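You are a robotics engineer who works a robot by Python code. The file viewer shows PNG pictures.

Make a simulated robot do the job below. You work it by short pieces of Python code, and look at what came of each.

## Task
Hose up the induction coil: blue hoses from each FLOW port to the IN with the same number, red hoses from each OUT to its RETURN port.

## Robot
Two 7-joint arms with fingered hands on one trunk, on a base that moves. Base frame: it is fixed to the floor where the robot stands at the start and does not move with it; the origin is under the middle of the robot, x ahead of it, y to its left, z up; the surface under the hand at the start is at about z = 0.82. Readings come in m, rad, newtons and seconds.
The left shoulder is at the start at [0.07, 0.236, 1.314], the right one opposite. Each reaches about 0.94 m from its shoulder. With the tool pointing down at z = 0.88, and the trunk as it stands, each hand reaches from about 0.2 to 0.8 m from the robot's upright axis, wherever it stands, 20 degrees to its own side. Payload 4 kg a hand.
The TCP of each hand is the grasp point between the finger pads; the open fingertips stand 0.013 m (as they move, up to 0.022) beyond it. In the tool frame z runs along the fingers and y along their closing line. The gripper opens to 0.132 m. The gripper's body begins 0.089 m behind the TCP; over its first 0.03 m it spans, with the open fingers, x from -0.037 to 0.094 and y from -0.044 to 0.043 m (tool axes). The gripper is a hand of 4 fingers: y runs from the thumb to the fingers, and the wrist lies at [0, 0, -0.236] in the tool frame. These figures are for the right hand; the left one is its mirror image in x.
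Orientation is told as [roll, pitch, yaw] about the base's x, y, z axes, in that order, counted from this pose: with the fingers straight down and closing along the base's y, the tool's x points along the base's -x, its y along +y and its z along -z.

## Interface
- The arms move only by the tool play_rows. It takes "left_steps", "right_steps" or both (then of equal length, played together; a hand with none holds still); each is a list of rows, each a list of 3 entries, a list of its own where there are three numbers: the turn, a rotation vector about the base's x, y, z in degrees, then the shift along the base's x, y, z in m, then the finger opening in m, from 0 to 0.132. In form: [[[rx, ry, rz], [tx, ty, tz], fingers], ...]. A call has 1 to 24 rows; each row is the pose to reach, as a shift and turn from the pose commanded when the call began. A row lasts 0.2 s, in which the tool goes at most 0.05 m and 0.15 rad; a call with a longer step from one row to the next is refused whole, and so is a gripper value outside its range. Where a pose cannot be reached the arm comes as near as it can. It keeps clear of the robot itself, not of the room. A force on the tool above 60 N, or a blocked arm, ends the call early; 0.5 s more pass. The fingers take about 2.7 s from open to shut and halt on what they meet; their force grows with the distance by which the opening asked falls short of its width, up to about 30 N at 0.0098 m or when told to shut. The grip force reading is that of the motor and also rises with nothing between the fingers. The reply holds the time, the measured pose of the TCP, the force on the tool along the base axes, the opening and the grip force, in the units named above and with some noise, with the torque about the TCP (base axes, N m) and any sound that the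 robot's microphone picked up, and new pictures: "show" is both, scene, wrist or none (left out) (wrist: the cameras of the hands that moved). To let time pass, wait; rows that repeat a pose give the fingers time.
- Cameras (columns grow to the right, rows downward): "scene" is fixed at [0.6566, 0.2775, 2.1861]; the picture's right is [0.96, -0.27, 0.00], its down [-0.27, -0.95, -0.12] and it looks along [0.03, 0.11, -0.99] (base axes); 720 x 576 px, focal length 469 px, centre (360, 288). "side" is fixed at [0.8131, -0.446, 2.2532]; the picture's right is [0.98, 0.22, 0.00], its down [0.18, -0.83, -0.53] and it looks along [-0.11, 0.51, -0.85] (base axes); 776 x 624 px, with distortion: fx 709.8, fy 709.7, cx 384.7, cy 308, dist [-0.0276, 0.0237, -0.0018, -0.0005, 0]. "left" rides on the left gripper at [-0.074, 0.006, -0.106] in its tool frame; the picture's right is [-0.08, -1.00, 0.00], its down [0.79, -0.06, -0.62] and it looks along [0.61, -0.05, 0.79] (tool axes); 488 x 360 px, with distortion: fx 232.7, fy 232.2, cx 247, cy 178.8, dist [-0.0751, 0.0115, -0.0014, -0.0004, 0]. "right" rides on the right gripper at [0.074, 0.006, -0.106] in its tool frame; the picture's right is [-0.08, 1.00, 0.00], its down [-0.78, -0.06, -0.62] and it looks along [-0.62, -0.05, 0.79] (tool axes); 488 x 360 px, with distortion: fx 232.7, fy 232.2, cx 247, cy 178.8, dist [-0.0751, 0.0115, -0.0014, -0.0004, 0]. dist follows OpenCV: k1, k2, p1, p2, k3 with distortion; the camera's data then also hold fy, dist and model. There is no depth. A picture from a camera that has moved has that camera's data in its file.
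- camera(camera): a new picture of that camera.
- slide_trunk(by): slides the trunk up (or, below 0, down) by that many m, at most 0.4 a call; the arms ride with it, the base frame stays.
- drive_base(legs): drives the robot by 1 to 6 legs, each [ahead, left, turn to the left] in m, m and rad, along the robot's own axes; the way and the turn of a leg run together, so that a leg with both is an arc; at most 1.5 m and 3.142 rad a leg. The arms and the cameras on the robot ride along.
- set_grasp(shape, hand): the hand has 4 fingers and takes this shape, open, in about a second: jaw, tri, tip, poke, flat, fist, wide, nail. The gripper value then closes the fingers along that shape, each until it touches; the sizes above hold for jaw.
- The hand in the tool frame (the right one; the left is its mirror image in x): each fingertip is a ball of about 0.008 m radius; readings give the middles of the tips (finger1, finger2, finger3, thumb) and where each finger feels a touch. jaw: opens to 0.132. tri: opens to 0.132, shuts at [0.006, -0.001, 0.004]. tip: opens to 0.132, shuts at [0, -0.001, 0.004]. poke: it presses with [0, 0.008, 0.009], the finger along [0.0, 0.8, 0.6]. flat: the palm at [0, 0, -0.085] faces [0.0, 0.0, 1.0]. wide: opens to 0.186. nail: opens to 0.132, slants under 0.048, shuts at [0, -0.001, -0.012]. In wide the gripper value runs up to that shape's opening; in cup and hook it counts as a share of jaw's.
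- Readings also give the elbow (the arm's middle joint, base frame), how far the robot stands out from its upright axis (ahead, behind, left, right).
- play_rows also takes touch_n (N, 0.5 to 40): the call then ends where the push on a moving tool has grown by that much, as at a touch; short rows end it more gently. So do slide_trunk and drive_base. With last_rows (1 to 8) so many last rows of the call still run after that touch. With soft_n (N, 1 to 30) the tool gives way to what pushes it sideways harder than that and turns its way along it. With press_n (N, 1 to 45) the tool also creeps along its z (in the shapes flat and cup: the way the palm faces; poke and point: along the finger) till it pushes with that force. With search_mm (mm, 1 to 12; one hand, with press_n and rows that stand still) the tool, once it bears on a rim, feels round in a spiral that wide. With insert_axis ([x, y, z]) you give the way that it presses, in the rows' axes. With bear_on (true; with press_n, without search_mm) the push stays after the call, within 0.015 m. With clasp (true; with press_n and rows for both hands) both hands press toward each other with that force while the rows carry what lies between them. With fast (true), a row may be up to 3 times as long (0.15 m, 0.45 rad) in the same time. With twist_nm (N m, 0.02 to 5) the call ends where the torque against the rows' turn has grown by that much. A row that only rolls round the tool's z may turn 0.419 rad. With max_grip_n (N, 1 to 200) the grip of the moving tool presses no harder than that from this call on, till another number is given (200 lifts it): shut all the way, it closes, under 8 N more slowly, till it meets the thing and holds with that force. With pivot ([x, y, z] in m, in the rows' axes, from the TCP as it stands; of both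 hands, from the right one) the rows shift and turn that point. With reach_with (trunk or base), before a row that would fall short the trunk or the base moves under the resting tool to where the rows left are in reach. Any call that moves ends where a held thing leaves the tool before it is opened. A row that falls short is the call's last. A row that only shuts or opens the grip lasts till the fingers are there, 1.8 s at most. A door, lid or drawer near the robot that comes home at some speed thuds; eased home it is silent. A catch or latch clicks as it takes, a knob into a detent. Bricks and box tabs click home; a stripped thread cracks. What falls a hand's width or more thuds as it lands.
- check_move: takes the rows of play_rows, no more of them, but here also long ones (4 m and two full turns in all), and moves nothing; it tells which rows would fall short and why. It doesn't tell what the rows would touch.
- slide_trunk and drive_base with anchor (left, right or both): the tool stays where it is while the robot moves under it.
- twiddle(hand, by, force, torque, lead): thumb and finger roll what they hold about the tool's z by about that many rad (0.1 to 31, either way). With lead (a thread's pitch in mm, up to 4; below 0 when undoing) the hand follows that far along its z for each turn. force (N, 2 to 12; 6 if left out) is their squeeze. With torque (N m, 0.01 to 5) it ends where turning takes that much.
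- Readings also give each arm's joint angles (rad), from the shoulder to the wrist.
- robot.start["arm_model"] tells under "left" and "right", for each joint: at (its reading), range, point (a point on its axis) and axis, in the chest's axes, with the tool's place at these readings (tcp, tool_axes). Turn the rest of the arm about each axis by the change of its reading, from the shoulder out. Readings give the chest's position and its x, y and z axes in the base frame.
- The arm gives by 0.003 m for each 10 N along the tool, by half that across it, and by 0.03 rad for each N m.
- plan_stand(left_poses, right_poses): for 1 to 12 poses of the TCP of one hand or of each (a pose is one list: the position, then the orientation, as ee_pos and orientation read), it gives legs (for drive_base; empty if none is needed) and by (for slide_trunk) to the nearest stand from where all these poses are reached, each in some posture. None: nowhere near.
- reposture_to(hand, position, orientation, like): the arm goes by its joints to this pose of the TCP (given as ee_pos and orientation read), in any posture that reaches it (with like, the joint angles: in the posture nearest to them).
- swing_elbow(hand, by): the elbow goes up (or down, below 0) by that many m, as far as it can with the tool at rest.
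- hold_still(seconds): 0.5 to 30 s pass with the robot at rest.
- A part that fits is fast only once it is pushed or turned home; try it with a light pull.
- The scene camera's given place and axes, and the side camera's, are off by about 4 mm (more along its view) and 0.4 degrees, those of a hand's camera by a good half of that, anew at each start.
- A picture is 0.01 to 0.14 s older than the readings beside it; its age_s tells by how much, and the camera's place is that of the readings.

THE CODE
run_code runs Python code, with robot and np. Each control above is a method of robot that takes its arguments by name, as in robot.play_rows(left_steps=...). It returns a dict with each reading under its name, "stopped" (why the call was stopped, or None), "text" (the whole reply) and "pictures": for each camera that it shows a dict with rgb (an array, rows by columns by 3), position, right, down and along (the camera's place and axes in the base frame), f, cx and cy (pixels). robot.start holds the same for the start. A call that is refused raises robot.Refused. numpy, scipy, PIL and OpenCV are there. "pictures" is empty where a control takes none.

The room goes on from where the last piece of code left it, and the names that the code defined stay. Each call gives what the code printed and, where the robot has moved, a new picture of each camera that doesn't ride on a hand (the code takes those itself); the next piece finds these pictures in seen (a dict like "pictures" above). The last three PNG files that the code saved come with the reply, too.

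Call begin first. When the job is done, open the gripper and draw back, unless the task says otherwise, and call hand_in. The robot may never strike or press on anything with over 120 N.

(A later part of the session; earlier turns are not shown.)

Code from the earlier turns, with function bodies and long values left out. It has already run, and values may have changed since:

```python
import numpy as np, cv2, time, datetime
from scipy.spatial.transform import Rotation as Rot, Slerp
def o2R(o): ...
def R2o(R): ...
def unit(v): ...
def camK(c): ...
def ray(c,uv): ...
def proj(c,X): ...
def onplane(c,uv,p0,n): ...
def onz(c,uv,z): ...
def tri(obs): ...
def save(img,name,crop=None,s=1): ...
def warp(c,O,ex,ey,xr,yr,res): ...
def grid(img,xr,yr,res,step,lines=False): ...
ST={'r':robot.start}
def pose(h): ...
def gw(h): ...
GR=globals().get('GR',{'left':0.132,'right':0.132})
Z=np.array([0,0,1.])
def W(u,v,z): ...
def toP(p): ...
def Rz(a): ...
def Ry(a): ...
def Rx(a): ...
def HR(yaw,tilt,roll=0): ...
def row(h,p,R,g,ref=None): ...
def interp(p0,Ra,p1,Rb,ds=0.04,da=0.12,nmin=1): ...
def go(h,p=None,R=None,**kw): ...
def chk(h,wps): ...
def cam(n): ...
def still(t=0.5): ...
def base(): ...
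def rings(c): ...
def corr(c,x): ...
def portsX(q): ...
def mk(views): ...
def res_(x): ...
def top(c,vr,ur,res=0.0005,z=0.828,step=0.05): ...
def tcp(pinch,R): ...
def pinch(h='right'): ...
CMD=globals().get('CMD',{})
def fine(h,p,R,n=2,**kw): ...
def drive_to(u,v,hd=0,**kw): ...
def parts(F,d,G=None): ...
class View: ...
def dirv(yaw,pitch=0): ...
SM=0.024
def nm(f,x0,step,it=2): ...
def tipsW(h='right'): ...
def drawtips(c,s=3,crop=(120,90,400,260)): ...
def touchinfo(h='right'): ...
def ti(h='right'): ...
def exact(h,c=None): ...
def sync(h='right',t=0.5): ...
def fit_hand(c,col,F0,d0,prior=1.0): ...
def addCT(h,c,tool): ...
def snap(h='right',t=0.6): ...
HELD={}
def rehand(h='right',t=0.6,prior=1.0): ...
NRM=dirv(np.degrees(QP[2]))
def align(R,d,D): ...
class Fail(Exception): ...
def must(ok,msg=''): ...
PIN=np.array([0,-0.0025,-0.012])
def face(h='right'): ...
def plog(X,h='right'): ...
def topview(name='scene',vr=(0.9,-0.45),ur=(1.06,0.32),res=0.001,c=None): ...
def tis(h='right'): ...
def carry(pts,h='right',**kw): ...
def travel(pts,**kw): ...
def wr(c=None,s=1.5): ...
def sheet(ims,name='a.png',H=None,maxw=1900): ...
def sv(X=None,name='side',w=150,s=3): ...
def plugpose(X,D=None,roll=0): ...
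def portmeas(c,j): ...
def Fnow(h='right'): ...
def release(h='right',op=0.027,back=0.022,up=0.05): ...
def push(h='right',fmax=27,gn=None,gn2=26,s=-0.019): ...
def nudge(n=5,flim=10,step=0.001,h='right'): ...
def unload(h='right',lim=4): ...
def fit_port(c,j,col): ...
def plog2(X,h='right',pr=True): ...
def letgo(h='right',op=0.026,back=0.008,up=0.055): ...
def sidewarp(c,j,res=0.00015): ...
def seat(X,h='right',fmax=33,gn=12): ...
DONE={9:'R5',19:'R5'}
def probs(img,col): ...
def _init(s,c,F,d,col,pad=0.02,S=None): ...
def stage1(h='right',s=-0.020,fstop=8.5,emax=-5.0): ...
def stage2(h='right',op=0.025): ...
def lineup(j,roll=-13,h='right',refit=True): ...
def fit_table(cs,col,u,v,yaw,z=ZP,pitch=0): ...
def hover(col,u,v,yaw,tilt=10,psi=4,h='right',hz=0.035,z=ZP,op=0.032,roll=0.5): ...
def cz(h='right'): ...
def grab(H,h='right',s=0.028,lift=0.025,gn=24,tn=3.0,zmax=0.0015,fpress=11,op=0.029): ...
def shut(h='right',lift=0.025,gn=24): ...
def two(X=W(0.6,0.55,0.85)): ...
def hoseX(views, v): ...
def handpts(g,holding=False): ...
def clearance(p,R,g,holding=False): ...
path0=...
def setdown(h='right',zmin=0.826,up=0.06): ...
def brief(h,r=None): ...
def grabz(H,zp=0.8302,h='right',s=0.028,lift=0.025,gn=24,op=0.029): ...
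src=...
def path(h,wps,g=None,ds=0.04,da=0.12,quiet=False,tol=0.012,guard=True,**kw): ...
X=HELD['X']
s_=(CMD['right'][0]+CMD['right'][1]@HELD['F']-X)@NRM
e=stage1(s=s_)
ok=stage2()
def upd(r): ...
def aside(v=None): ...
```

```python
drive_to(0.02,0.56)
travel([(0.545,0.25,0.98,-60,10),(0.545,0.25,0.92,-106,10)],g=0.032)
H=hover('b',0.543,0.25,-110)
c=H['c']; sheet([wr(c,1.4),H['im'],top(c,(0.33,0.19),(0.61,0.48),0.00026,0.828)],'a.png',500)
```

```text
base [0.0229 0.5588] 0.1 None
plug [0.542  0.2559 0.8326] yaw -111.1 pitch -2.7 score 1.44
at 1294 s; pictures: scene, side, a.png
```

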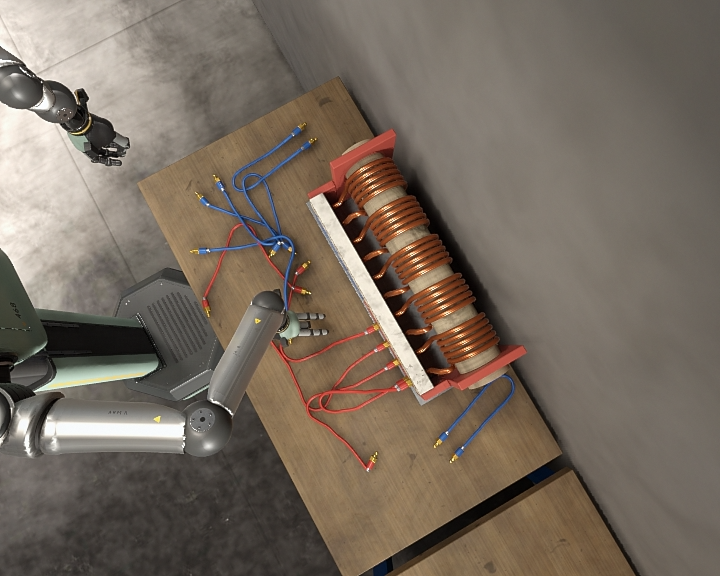

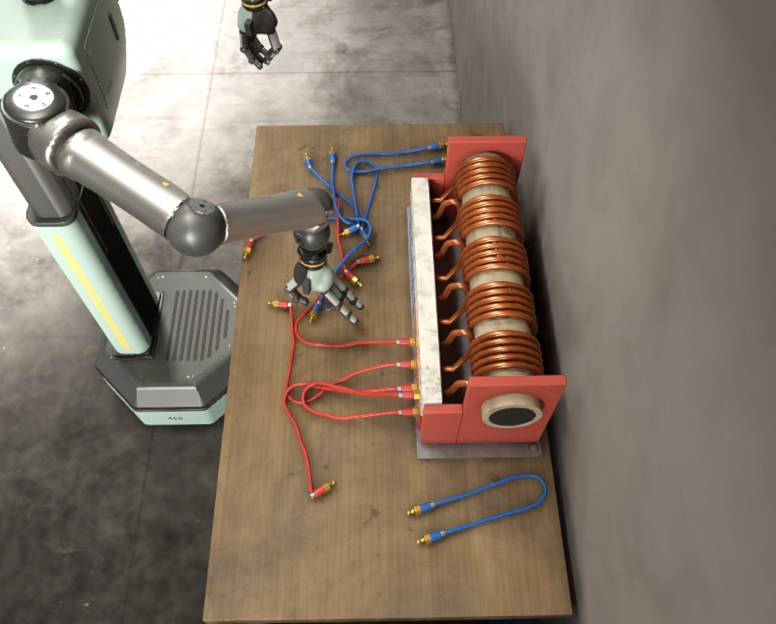

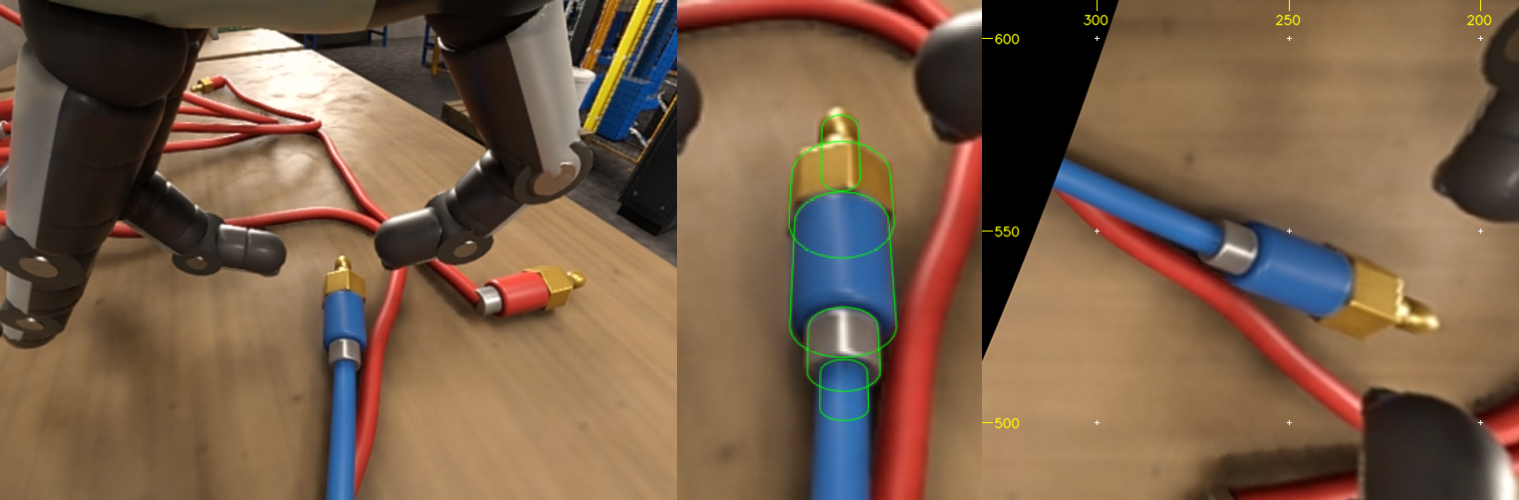

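```python
src='''
def shove(H,dy,z=0.8368,s=0.024,op=0.029,h='right'):
    "straddle plug high and shift the hand by dy to its left"
    y=H['y']; R=HR(y+H['psi'],H['tilt'],0); g=H['g']+dirv(y)*(SM-s); g[2]=z; L=unit([R[0,1],R[1,1],0])
    must(go(h,tcp(g+Z*0.015,R),R,g=op,quiet=True,ds=0.01)); go(h,tcp(g,R),R,ds=0.003,touch_n=3,quiet=True); sync(h)
    p=CMD[h][0]; go(h,p+L*dy,ds=0.004,touch_n=4,quiet=True); sync(h); p=CMD[h][0]
    go(h,p-L*np.sign(dy)*0.005,ds=0.004,quiet=True); go(h,CMD[h][0]+Z*0.025,ds=0.01,quiet=True)
    return toP(H['g']+L*(dy-np.sign(dy)*0.006))
'''
exec(src); open('/workdir/runs/start0/lib7.py','a').write(src)
q=shove(H,0.024)
H=hover('b',q[0],q[1],-105)
c=H['c']; sheet([wr(c,1.4),H['im']],'a.png',400)
```

```text
plug [0.5546 0.2524 0.8324] yaw -103.4 pitch -2.3 score 1.22
at 1308 s; pictures: scene, side, a.png
```

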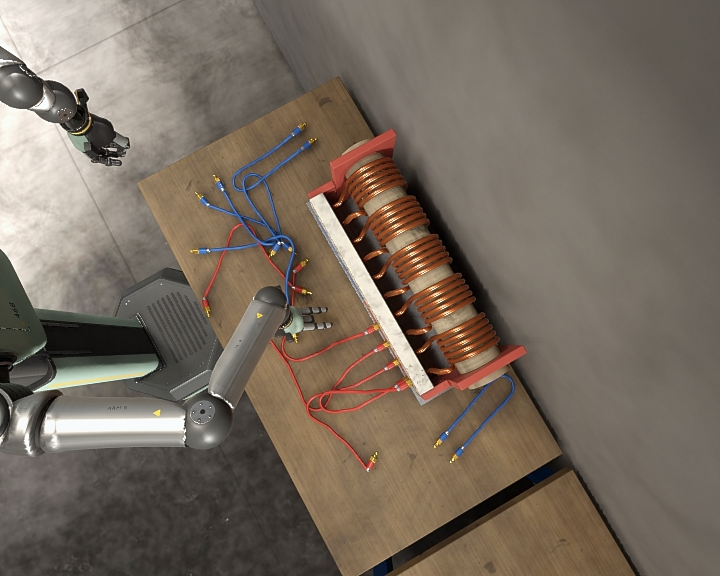

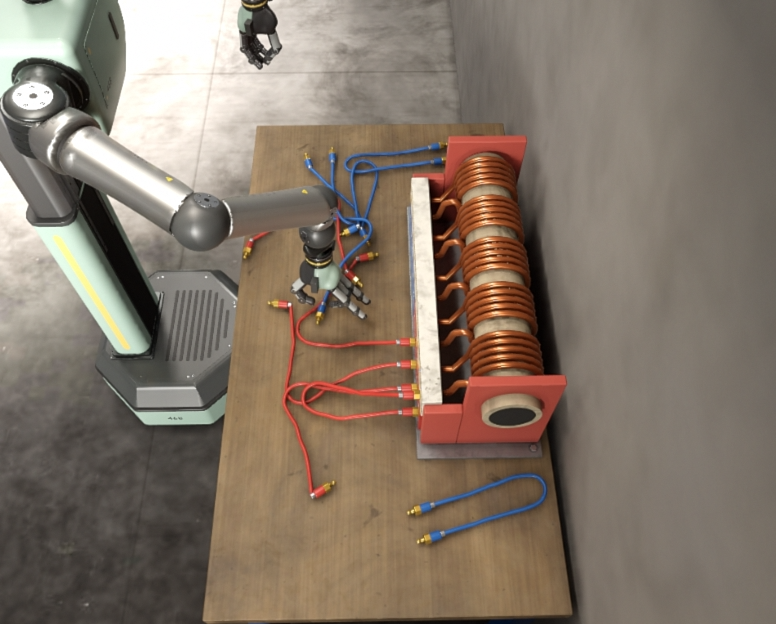

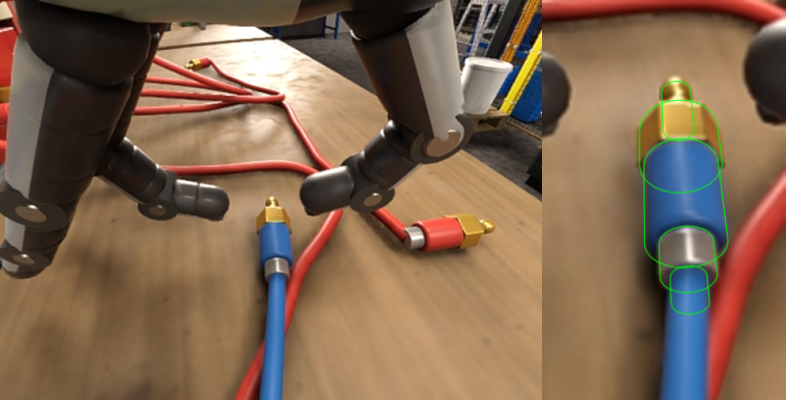

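```python
q=shove(H,0.036,s=0.02)
H=hover('b',q[0],q[1],-92)
c=H['c']; sheet([wr(c,1.4),H['im']],'a.png',400)
```

```text
plug [0.5801 0.248  0.8324] yaw -89.5 pitch -2.1 score 1.14
at 1322 s; pictures: scene, side, a.png
```

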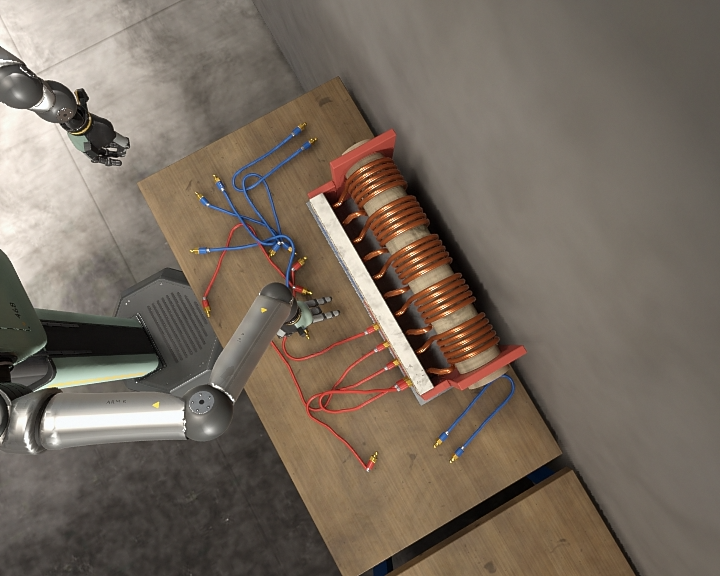

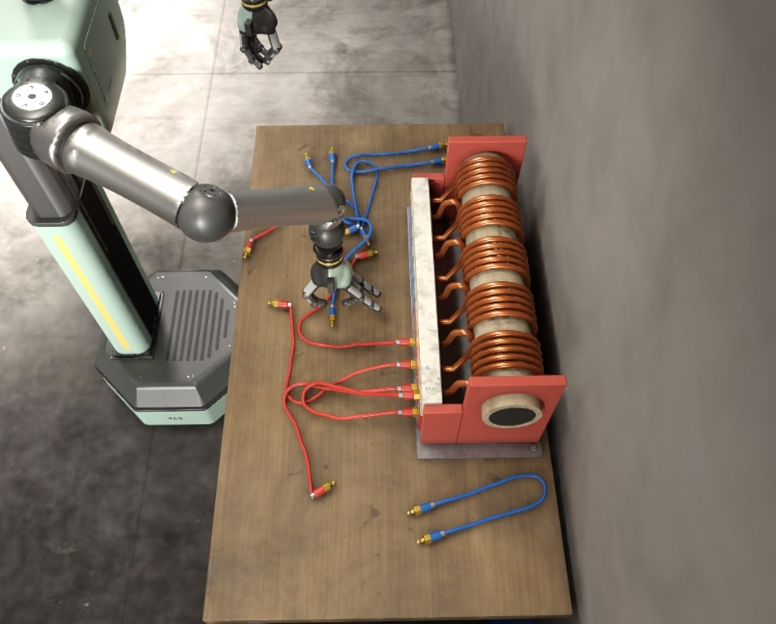

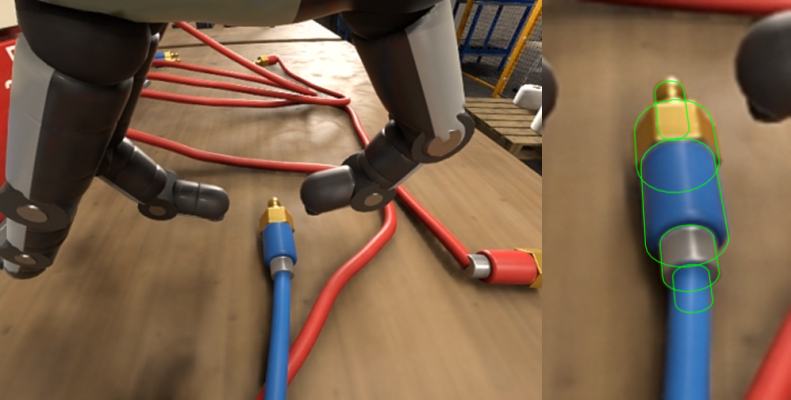

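```python
grab(H,gn=24,s=0.026)
carry([(0.59,0.28,0.93,-80),(0.60,0.38,1.05,-30),(0.62,0.48,1.12,20)],quiet=True); tis()
drive_to(0.04,0.80,anchor='right'); sync()
sheet([wr(s=1.0),sv(W(0.62,0.55,0.88),'side',120,3)],'a.png',500)
```

```text
plug [0.5788 0.2487 0.8329] yaw -89.7 pitch -3.3 score 1.21
830.3:1.2---- 830.5:1.9x--- 830.6:2.6x--- 829.6:3.5x--- 829.2:5.1x--- 829.6:6.2x--x 830.4:9.7x--x 830.3:10.8xx-x
   w 0.0152 gf 7.0 touch [[24, 103, -5], [-1, 4, -13], None, [2, -16, -9]] idle [23, 103, -14] [-23, 96, -6]
   w 0.0108 gf 10.2 touch [None, [0, 5, -12], None, [0, -14, -10]] idle [24, 78, 4] [-23, 78, 3]
  in hand: s 28.4 lat -3.3 up -0.7 yaw -86.1 pitch -5.4 score 0.48
   w 0.0101 gf 11.1 touch [None, [0, 4, -12], None, [0, -13, -12]] idle [23, 78, 4] [-23, 77, 4]
base [0.0362 0.809 ] -0.1 None
at 1364 s; pictures: scene, side, a.png
```

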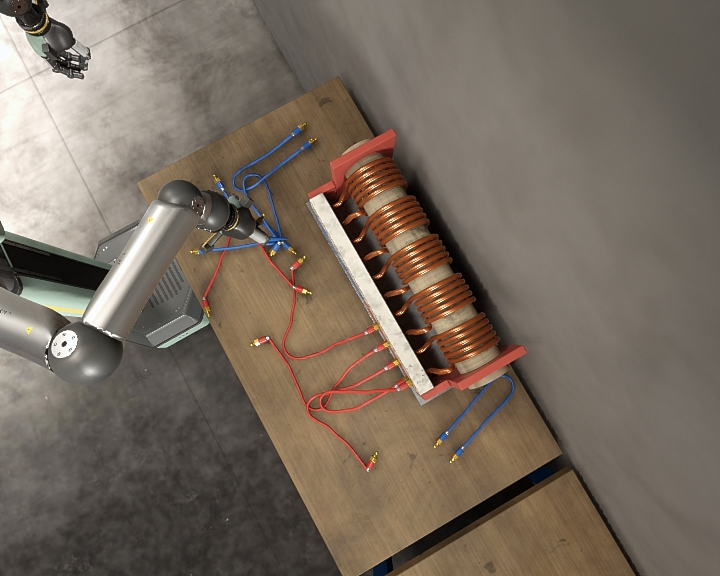

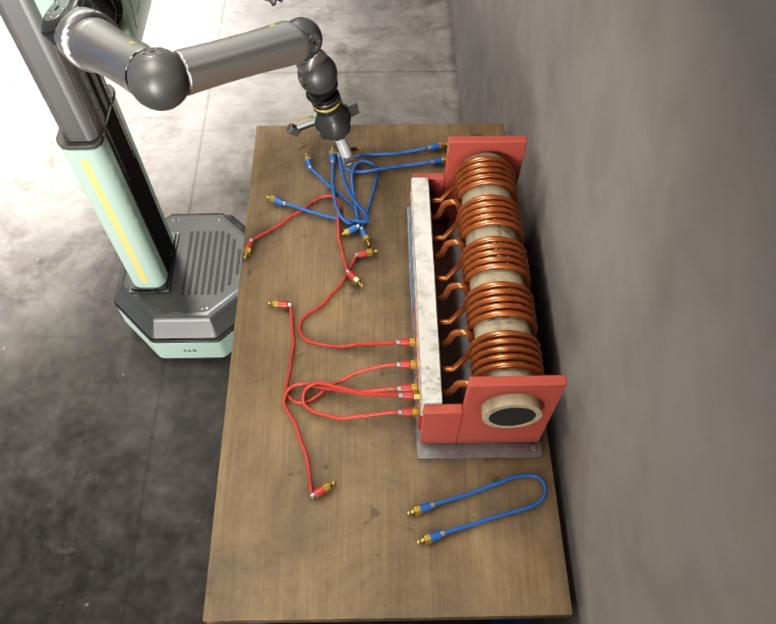

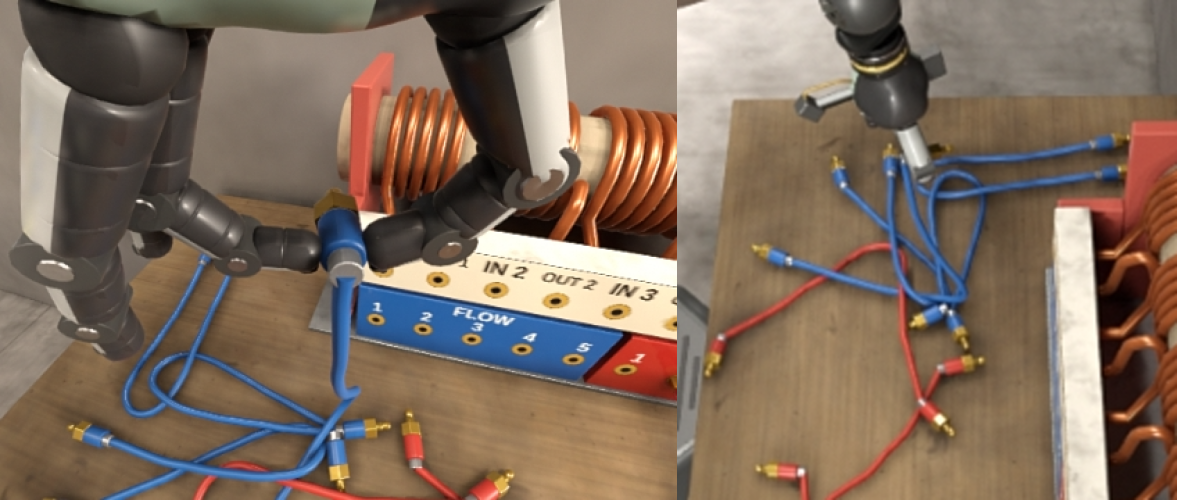

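```python
carry([(0.69,0.60,1.09,50),(0.72,0.72,0.98,80),(0.70,0.78,0.90,100),(0.685,0.785,0.86,110,10,5)],quiet=True); tis()
sheet([wr(s=1.0),sv(W(0.62,0.6,0.85),'side',120,3)],'a.png',500)
```

```text
w 0.0100 gf 11.1 touch [None, [0, 5, -12], None, [0, -14, -11]] idle [23, 78, 4] [-23, 77, 4]
at 1374 s; pictures: scene, side, a.png
```

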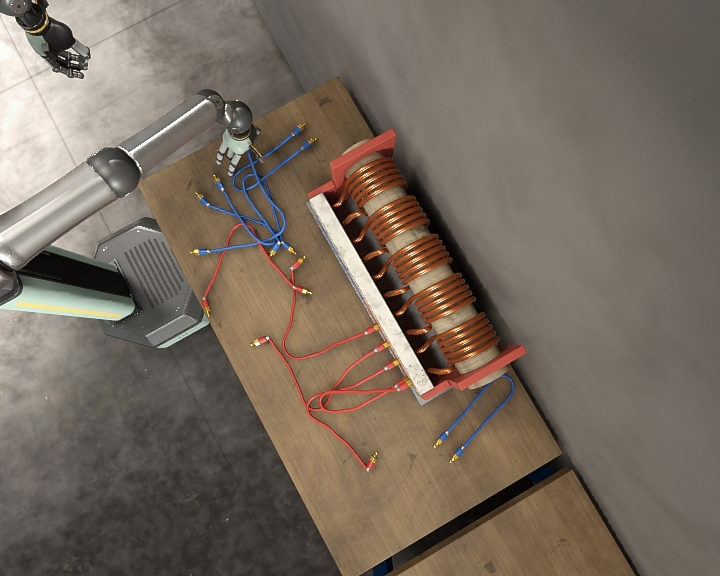

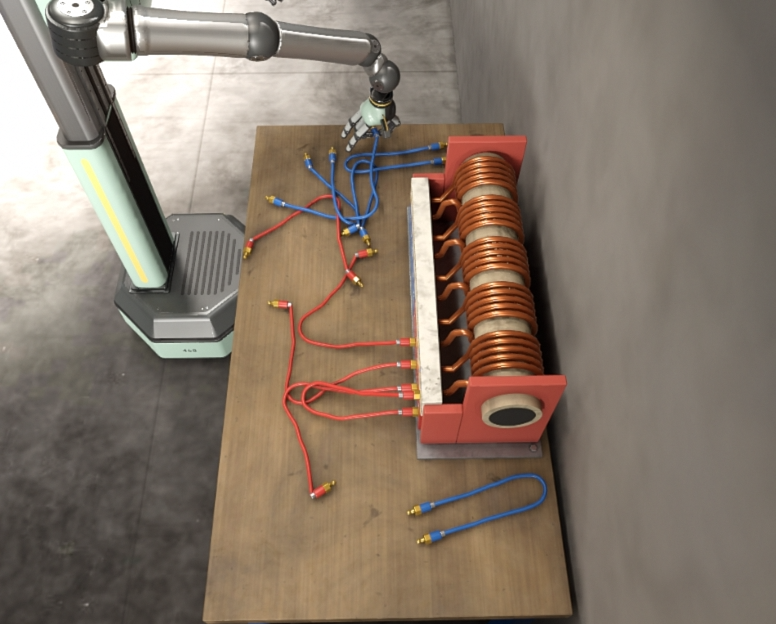

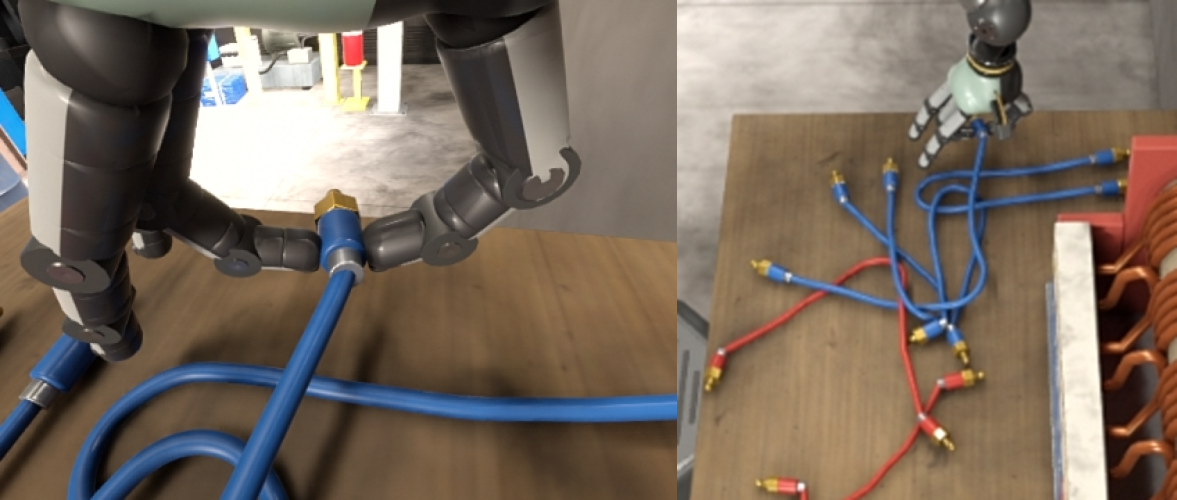

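```python
setdown(up=0.08)
travel([(0.55,0.68,1.0,40,10),(0.44,0.585,0.93,-30,10)],g=0.032)
H=hover('b',0.435,0.583,150,psi=-180)
grab(H,gn=20,s=0.026)
carry([(0.43,0.55,0.89,-15),(0.44,0.47,0.89,20),(0.465,0.43,0.86,35,10,5)],quiet=True); tis()
sheet([wr(s=1.0),sv(W(0.55,0.5,0.85),'side',110,3)],'a.png',480)
```

```text
PATH off: 0.0181 m 0.121 rad
r t=1378 pinch [0.6871 0.7869 0.8685] F [-1.   0.2 -0.9] w 0.0100 gf 10.9 q [ 1.3 -0.2 -2.5  0.4 -0.8  0.9 -0.8]  right hand out of reach, approached as far as the arm can: row 1 (row 1: joint 3 at its end (1 is at the shoulder); short by 0.009 m and 0.052 rad)
Traceback (most recent call last):
  File "code129", line 1, in <module>
    setdown(up=0.08)
    ~~~~~~~^^^^^^^^^
  File "code22", line 4, in must
    if not ok: raise Fail(msg)
               ^^^^^^^^^^^^^^^
Fail
at 1379 s; pictures: scene, side
```

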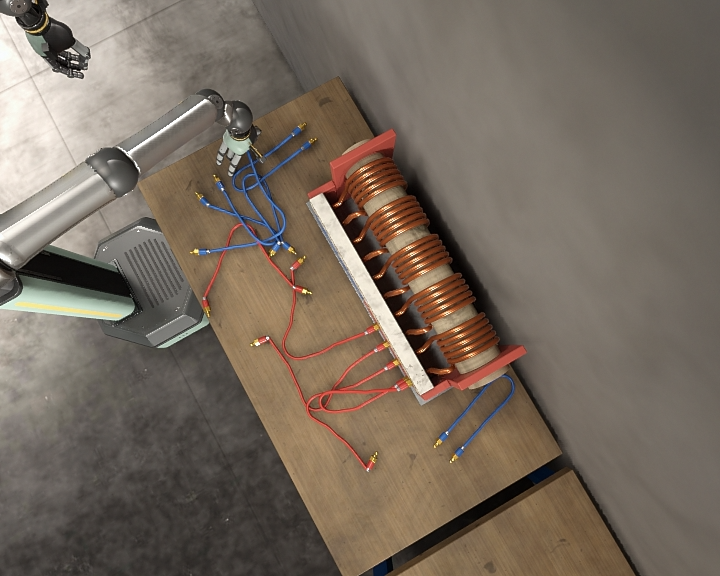

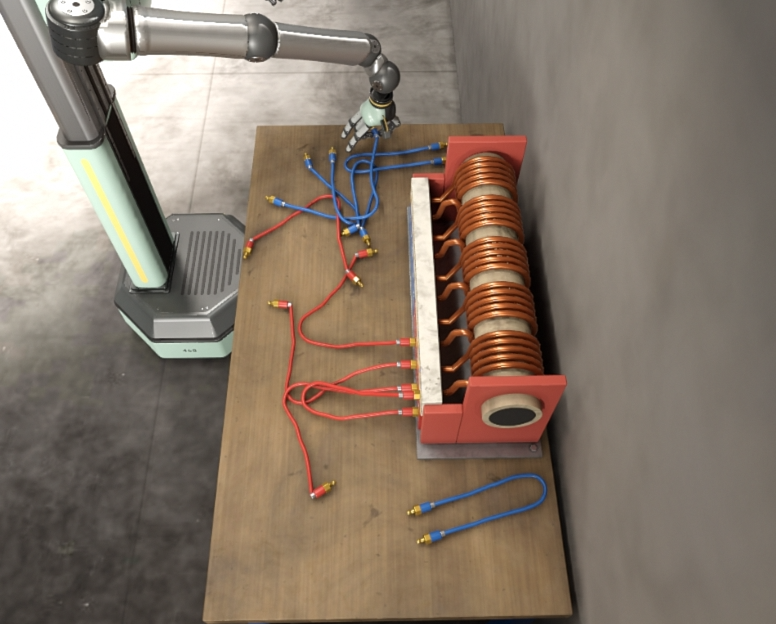

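```python
drive_to(0.04,0.88,anchor='right')
upd(robot.slide_trunk(by=-0.05,anchor='right')); CMD.clear(); sync(); brief('right'); print([l for l in ST['r']['text'].split('\n') if l.startswith('trunk') or l.startswith('chest')])
setdown(up=0.08)
travel([(0.55,0.68,1.0,40,10),(0.44,0.585,0.93,-30,10)],g=0.032)
H=hover('b',0.435,0.583,150,psi=-180)
grab(H,gn=20,s=0.026)
carry([(0.43,0.55,0.89,-15),(0.44,0.47,0.89,20),(0.465,0.43,0.86,35,10,5)],quiet=True); tis()
sheet([wr(s=1.0),sv(W(0.55,0.5,0.85),'side',110,3)],'a.png',480)
```

```text
base [0.0418 0.8802] 0.1 None
r t=1386 pinch [0.685  0.7854 0.8704] F [ 0.2 -0.2 -0.1] w 0.0100 gf 11.1 q [ 1.5  0.1 -2.3  0.8 -1.   0.6 -1. ]  
['trunk travel left (down, up): [-0.797, 0.143]', 'chest position: [-0.1587, 0.865, 1.3183]', 'chest axes: [[0.9723, 0.2336, -0.0039], [-0.2336, 0.9723, -0.0009], [0.0036, 0.0018, 1.0]]']
PATH off: 0.0187 m 0.019 rad
r t=1390 pinch [0.6846 0.7865 0.8447] F [ 0.6  0.4 -0.3] w 0.0100 gf 10.6 q [ 1.4 -0.2 -2.5  0.4 -1.   1.  -1. ]  right hand out of reach, approached as far as the arm can: row 4 (row 4: joint 3 at its end (1 is at the shoulder); short by 0.003 m and 0.0 rad)
r t=1392 pinch [0.6845 0.7862 0.8447] F [-0.3 -0.4 -0.2] w 0.0100 gf 10.8 q [ 1.4 -0.2 -2.5  0.4 -1.   1.  -1. ]  
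   w 0.0361 gf 0.1 touch [None, None, None, None] idle [23, 102, -11] [-23, 102, -12]
plug [0.4348 0.5798 0.832 ] yaw 153.3 pitch -1.3 score 0.99
plug [0.4324 0.5805 0.8315] yaw 153.5 pitch 0.0 score 1.16
830.6:0.3---- 830.2:1.8x--x 830.1:5.3x--x 830.0:3.8x--x 829.7:9.2x--x 829.1:13.9xx-x
   w 0.0181 gf 7.6 touch [[24, 102, -6], [0, 8, -13], None, [4, -15, -9]] idle [22, 102, -11] [-23, 95, -5]
   w 0.0120 gf 8.6 touch [None, [0, 7, -12], None, [1, -11, -10]] idle [22, 78, 4] [-22, 77, 3]
  in hand: s 26.4 lat 1.3 up -1.5 yaw 155.7 pitch 3.9 score 0.59
   w 0.0113 gf 8.6 touch [None, [0, 7, -10], None, [-1, -10, -11]] idle [24, 77, 4] [-23, 78, 4]
at 1434 s; pictures: scene, side, a.png
```

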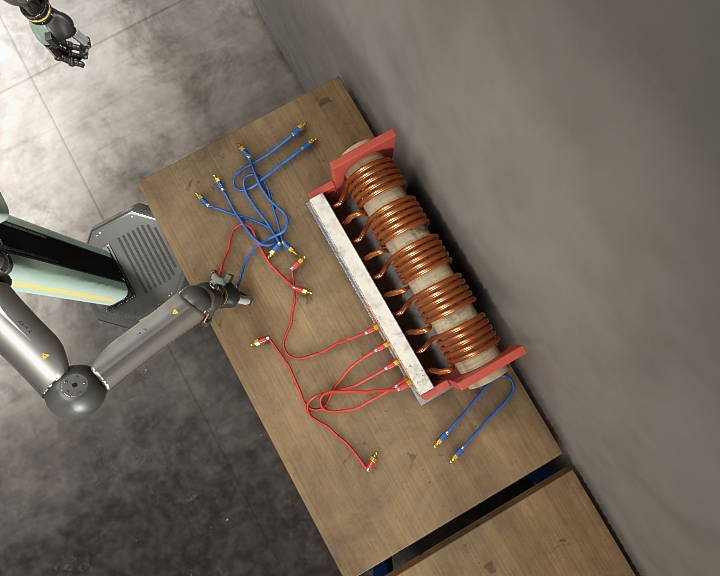

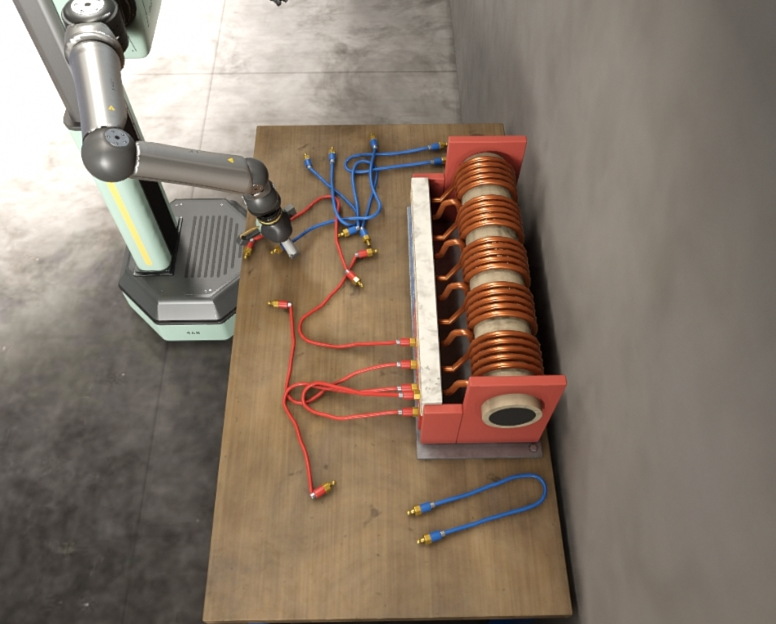

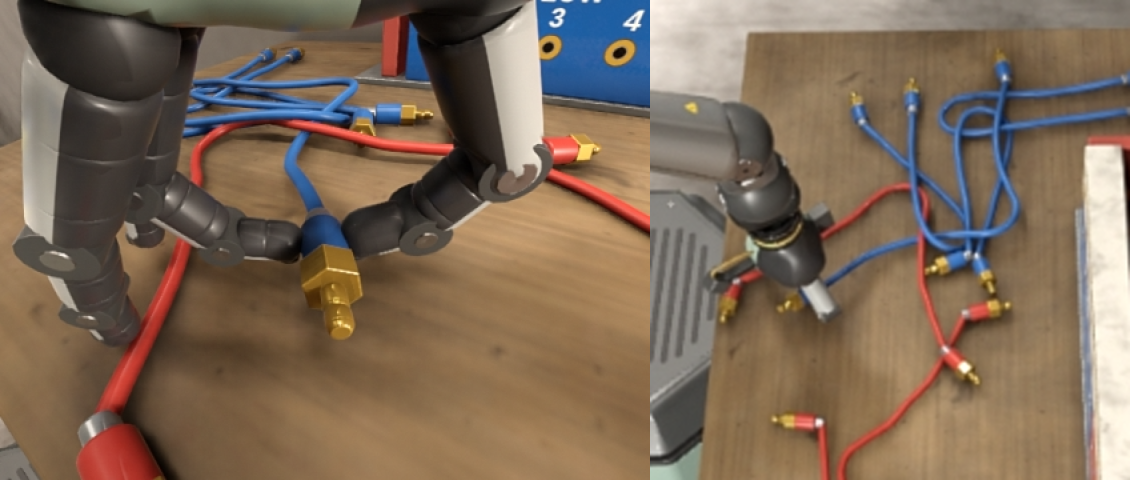

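```python
carry([(0.485,0.41,0.86,48,10,8)],quiet=True)
setdown(up=0.08)
travel([(0.50,0.30,1.05,10,10)],g=0.032)
upd(robot.slide_trunk(by=0.05)); CMD.clear()
drive_to(0.03,0.62)
sheet([topview(vr=(0.87,0.1),ur=(0.90,0.32),res=0.0007)],'a.png')
```

```text
r t=1443 pinch [0.4834 0.4074 0.8337] F [ 0.2 -0.2  1. ] w 0.0116 gf 8.6 q [ 1.5  1.2 -2.1  1.5 -0.9  0.3 -0.5]  
   w 0.0365 gf 0.1 touch [None, None, None, None] idle [23, 101, -10] [-23, 102, -12]
base [0.0285 0.6212] 0.3 None
at 1455 s; pictures: scene, side, a.png
```

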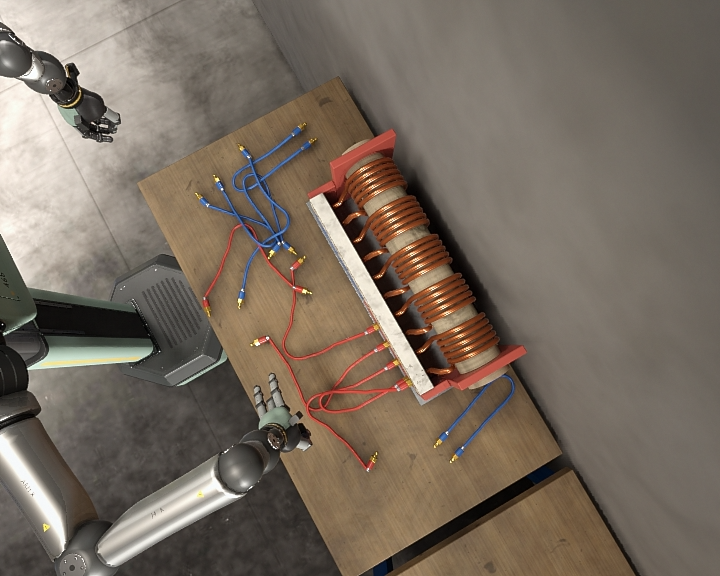

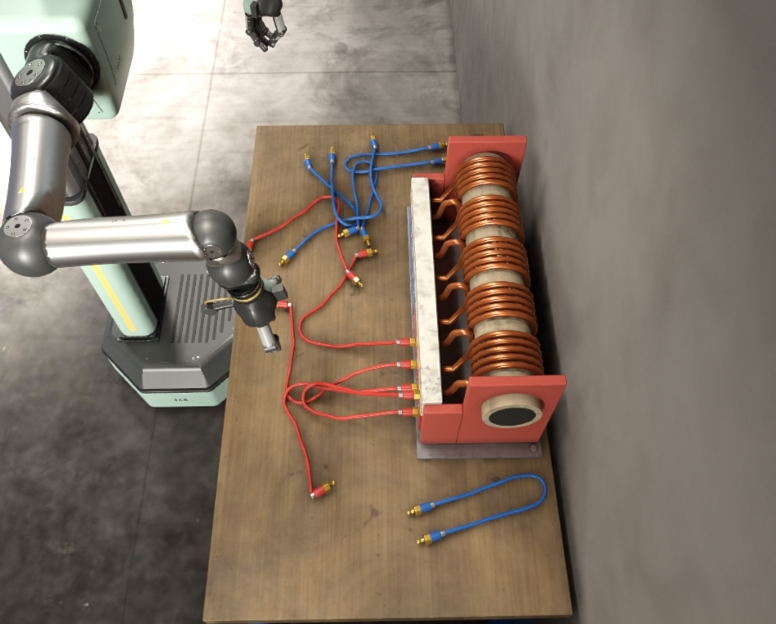

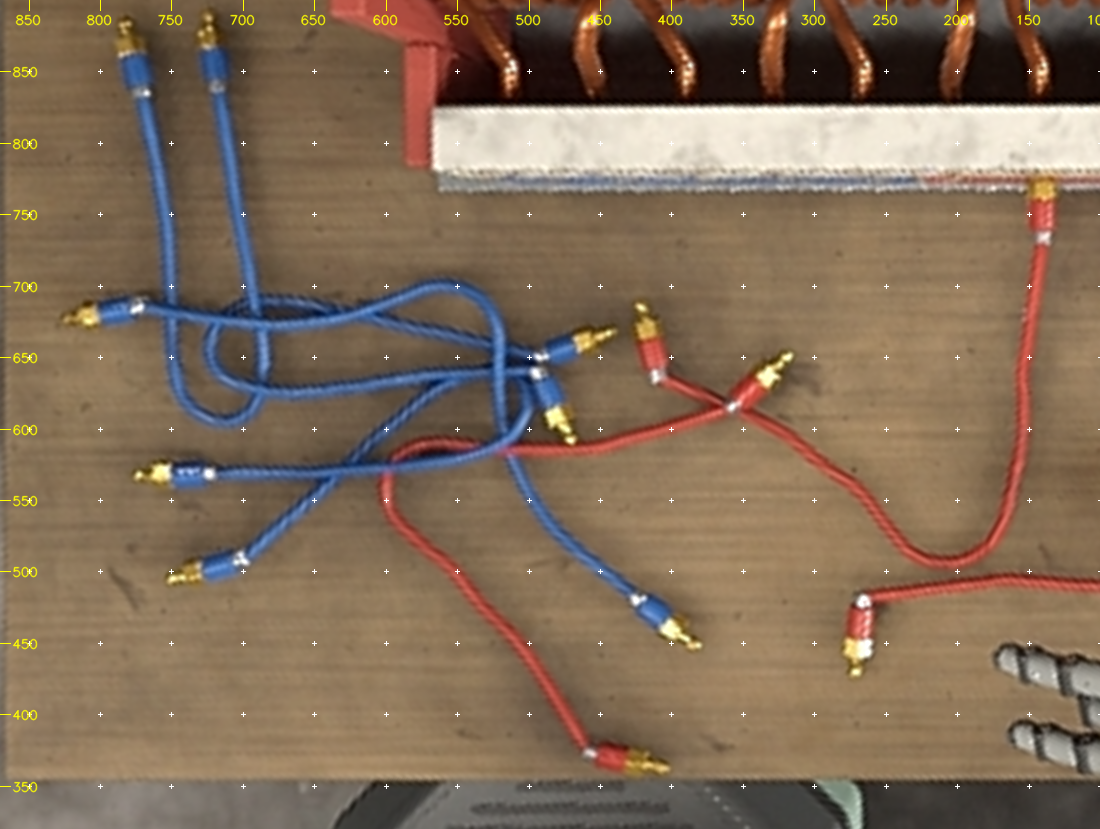

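```python
travel([(0.62,0.34,0.96,-35,10)],g=0.032)
H=hover('r',0.63,0.343,-45,psi=10)
c=H['c']; sheet([wr(c,1.4),H['im'],top(c,(0.42,0.28),(0.70,0.57),0.00026,0.828)],'a.png',480)
```

```text
plug [0.6246 0.3462 0.8347] yaw -47.6 pitch -7.6 score 1.18
at 1465 s; pictures: scene, side, a.png
```

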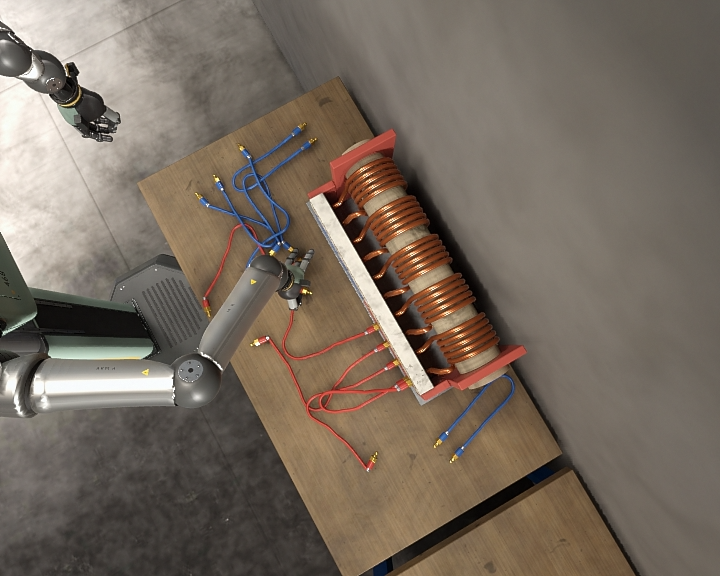

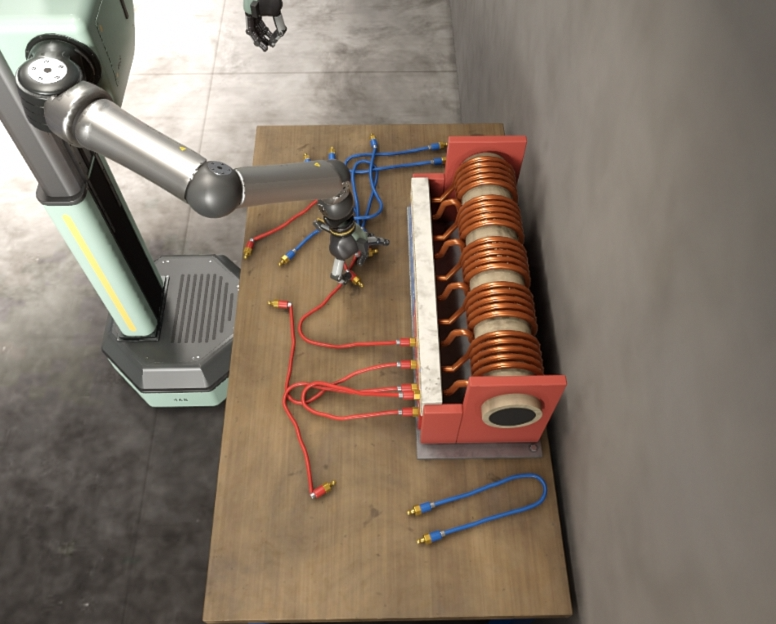

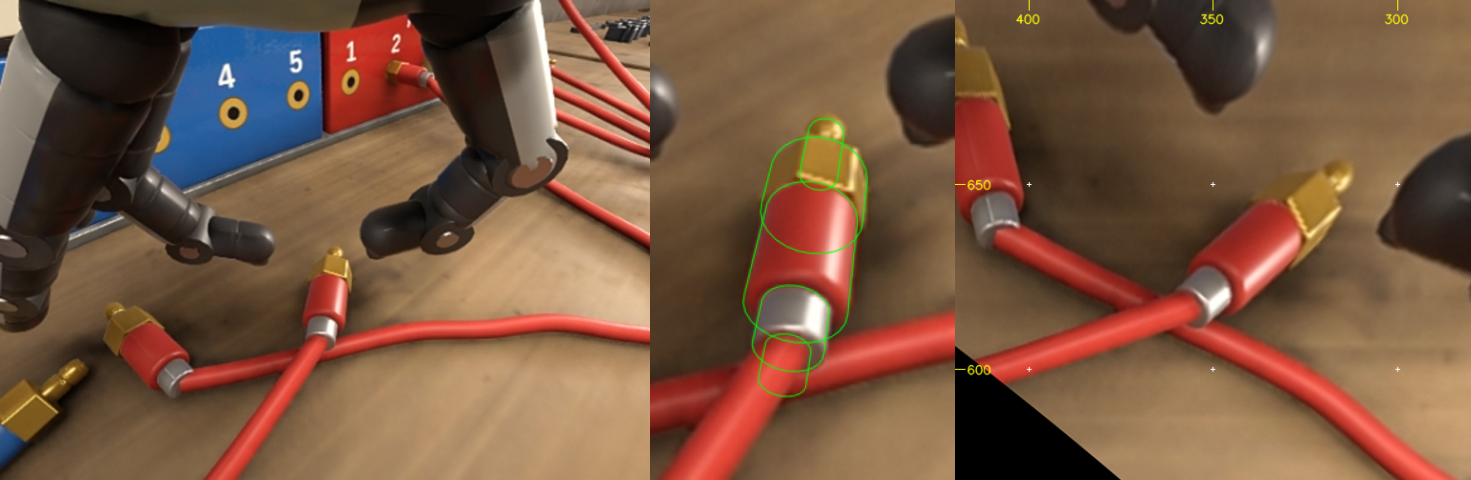

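```python
H['tilt']=5; H['psi']=8
grab(H,gn=24,s=0.027)
carry([(0.60,0.335,0.90,-45,5),(0.53,0.30,0.95,-55,5),(0.50,0.28,1.06,-55,5)],quiet=True); tis(); brief('right')
sheet([wr(s=1.0),HELD['im'][:,-330:],sv(W(0.55,0.45,0.88),'side',130,3)],'a.png',480)
```

```text
plug [0.6248 0.346  0.8345] yaw -47.5 pitch -7.3 score 1.14
raised plug; at [0.6221 0.3495 0.8351] [[0.0276, 0.1008, -0.0055], None, None, None]
   w 0.0137 gf 6.9 touch [[24, 89, 4], [0, 6, -12], [-22, 82, 8], [0, -11, -12]] idle [23, 88, -2] [-23, 82, 2]
   w 0.0119 gf 11.3 touch [None, [0, 8, -12], None, [0, -10, -11]] idle [23, 79, 4] [-23, 78, 4]
  in hand: s 27.1 lat -0.4 up -0.7 yaw -45.8 pitch -11.1 score 0.63
   w 0.0118 gf 10.7 touch [None, [0, 8, -13], None, [0, -12, -11]] idle [23, 78, 4] [-23, 78, 4]
r t=1486 pinch [0.4978 0.2795 1.061 ] F [ 0.3 -0.6 -0.5] w 0.0118 gf 10.7 q [ 2.   1.  -2.1  2.  -1.4  0.   1.9]
at 1487 s; pictures: scene, side, a.png
```

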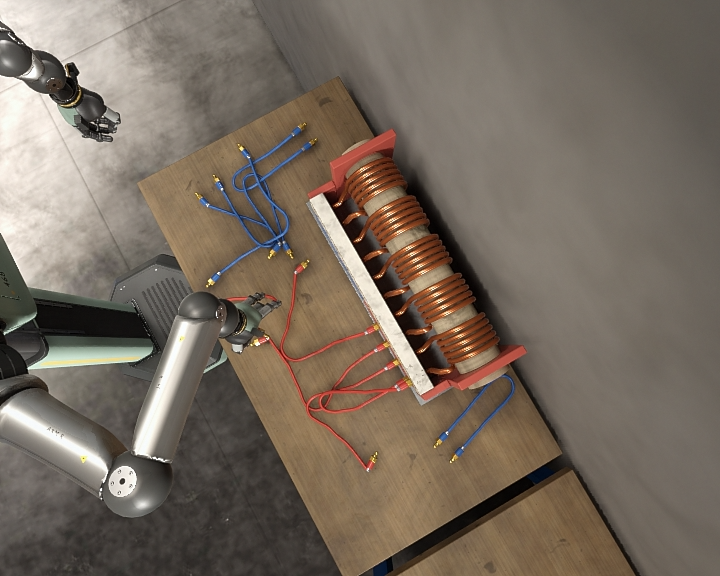

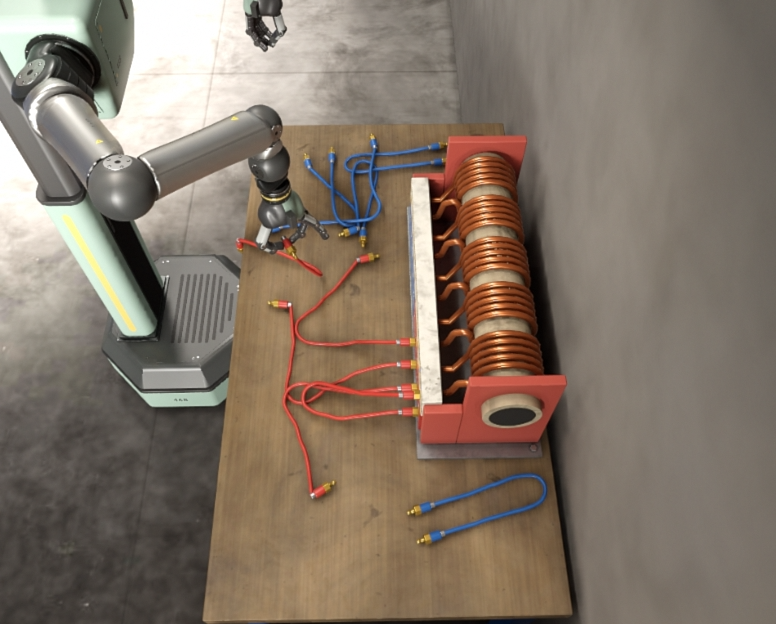

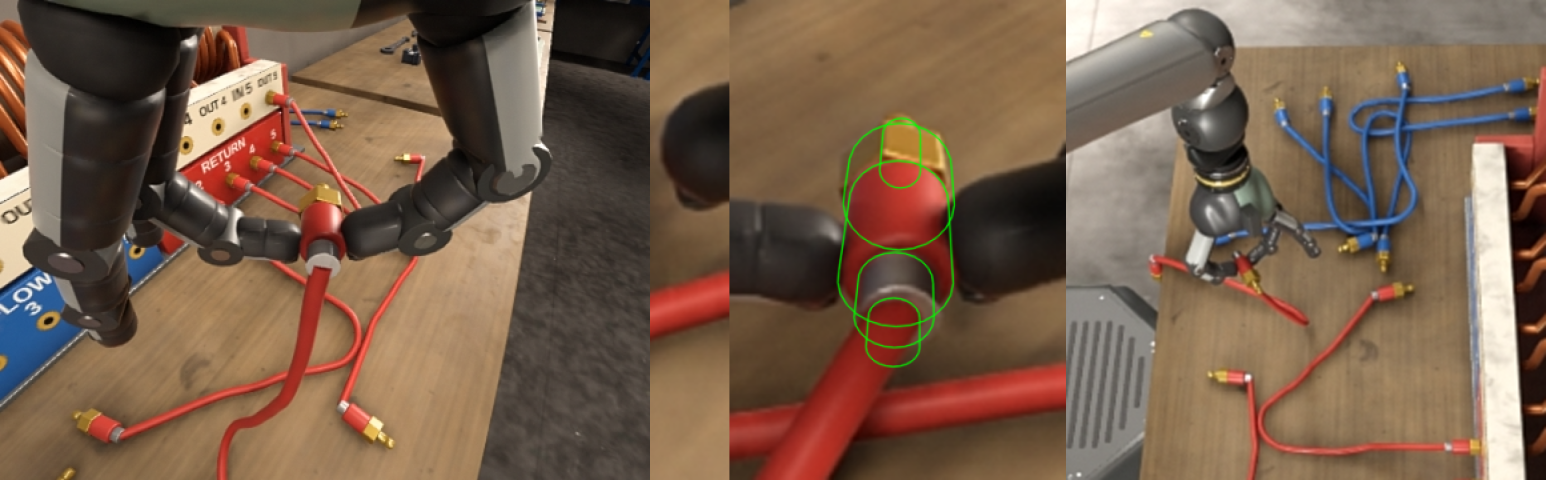

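```python
carry([(0.56,0.36,1.20,-30,5)],quiet=True)
carry([(0.62,0.42,1.28,-15,5)],quiet=True,touch_n=4); tis(); brief('right')
sheet([wr(s=1.0),sv(W(0.55,0.42,0.98),'side',150,3)],'a.png',520)
```

```text
w 0.0111 gf 24.3 touch [None, [-1, 9, -12], None, [0, -10, -11]] idle [22, 79, 3] [-23, 78, 4]
r t=1497 pinch [0.6176 0.4193 1.2789] F [ 1.   0.4 -0.9] w 0.0111 gf 24.3 q [ 2.4  0.4 -2.2  1.5 -1.3  0.6  1.2]
at 1498 s; pictures: scene, side, a.png
```

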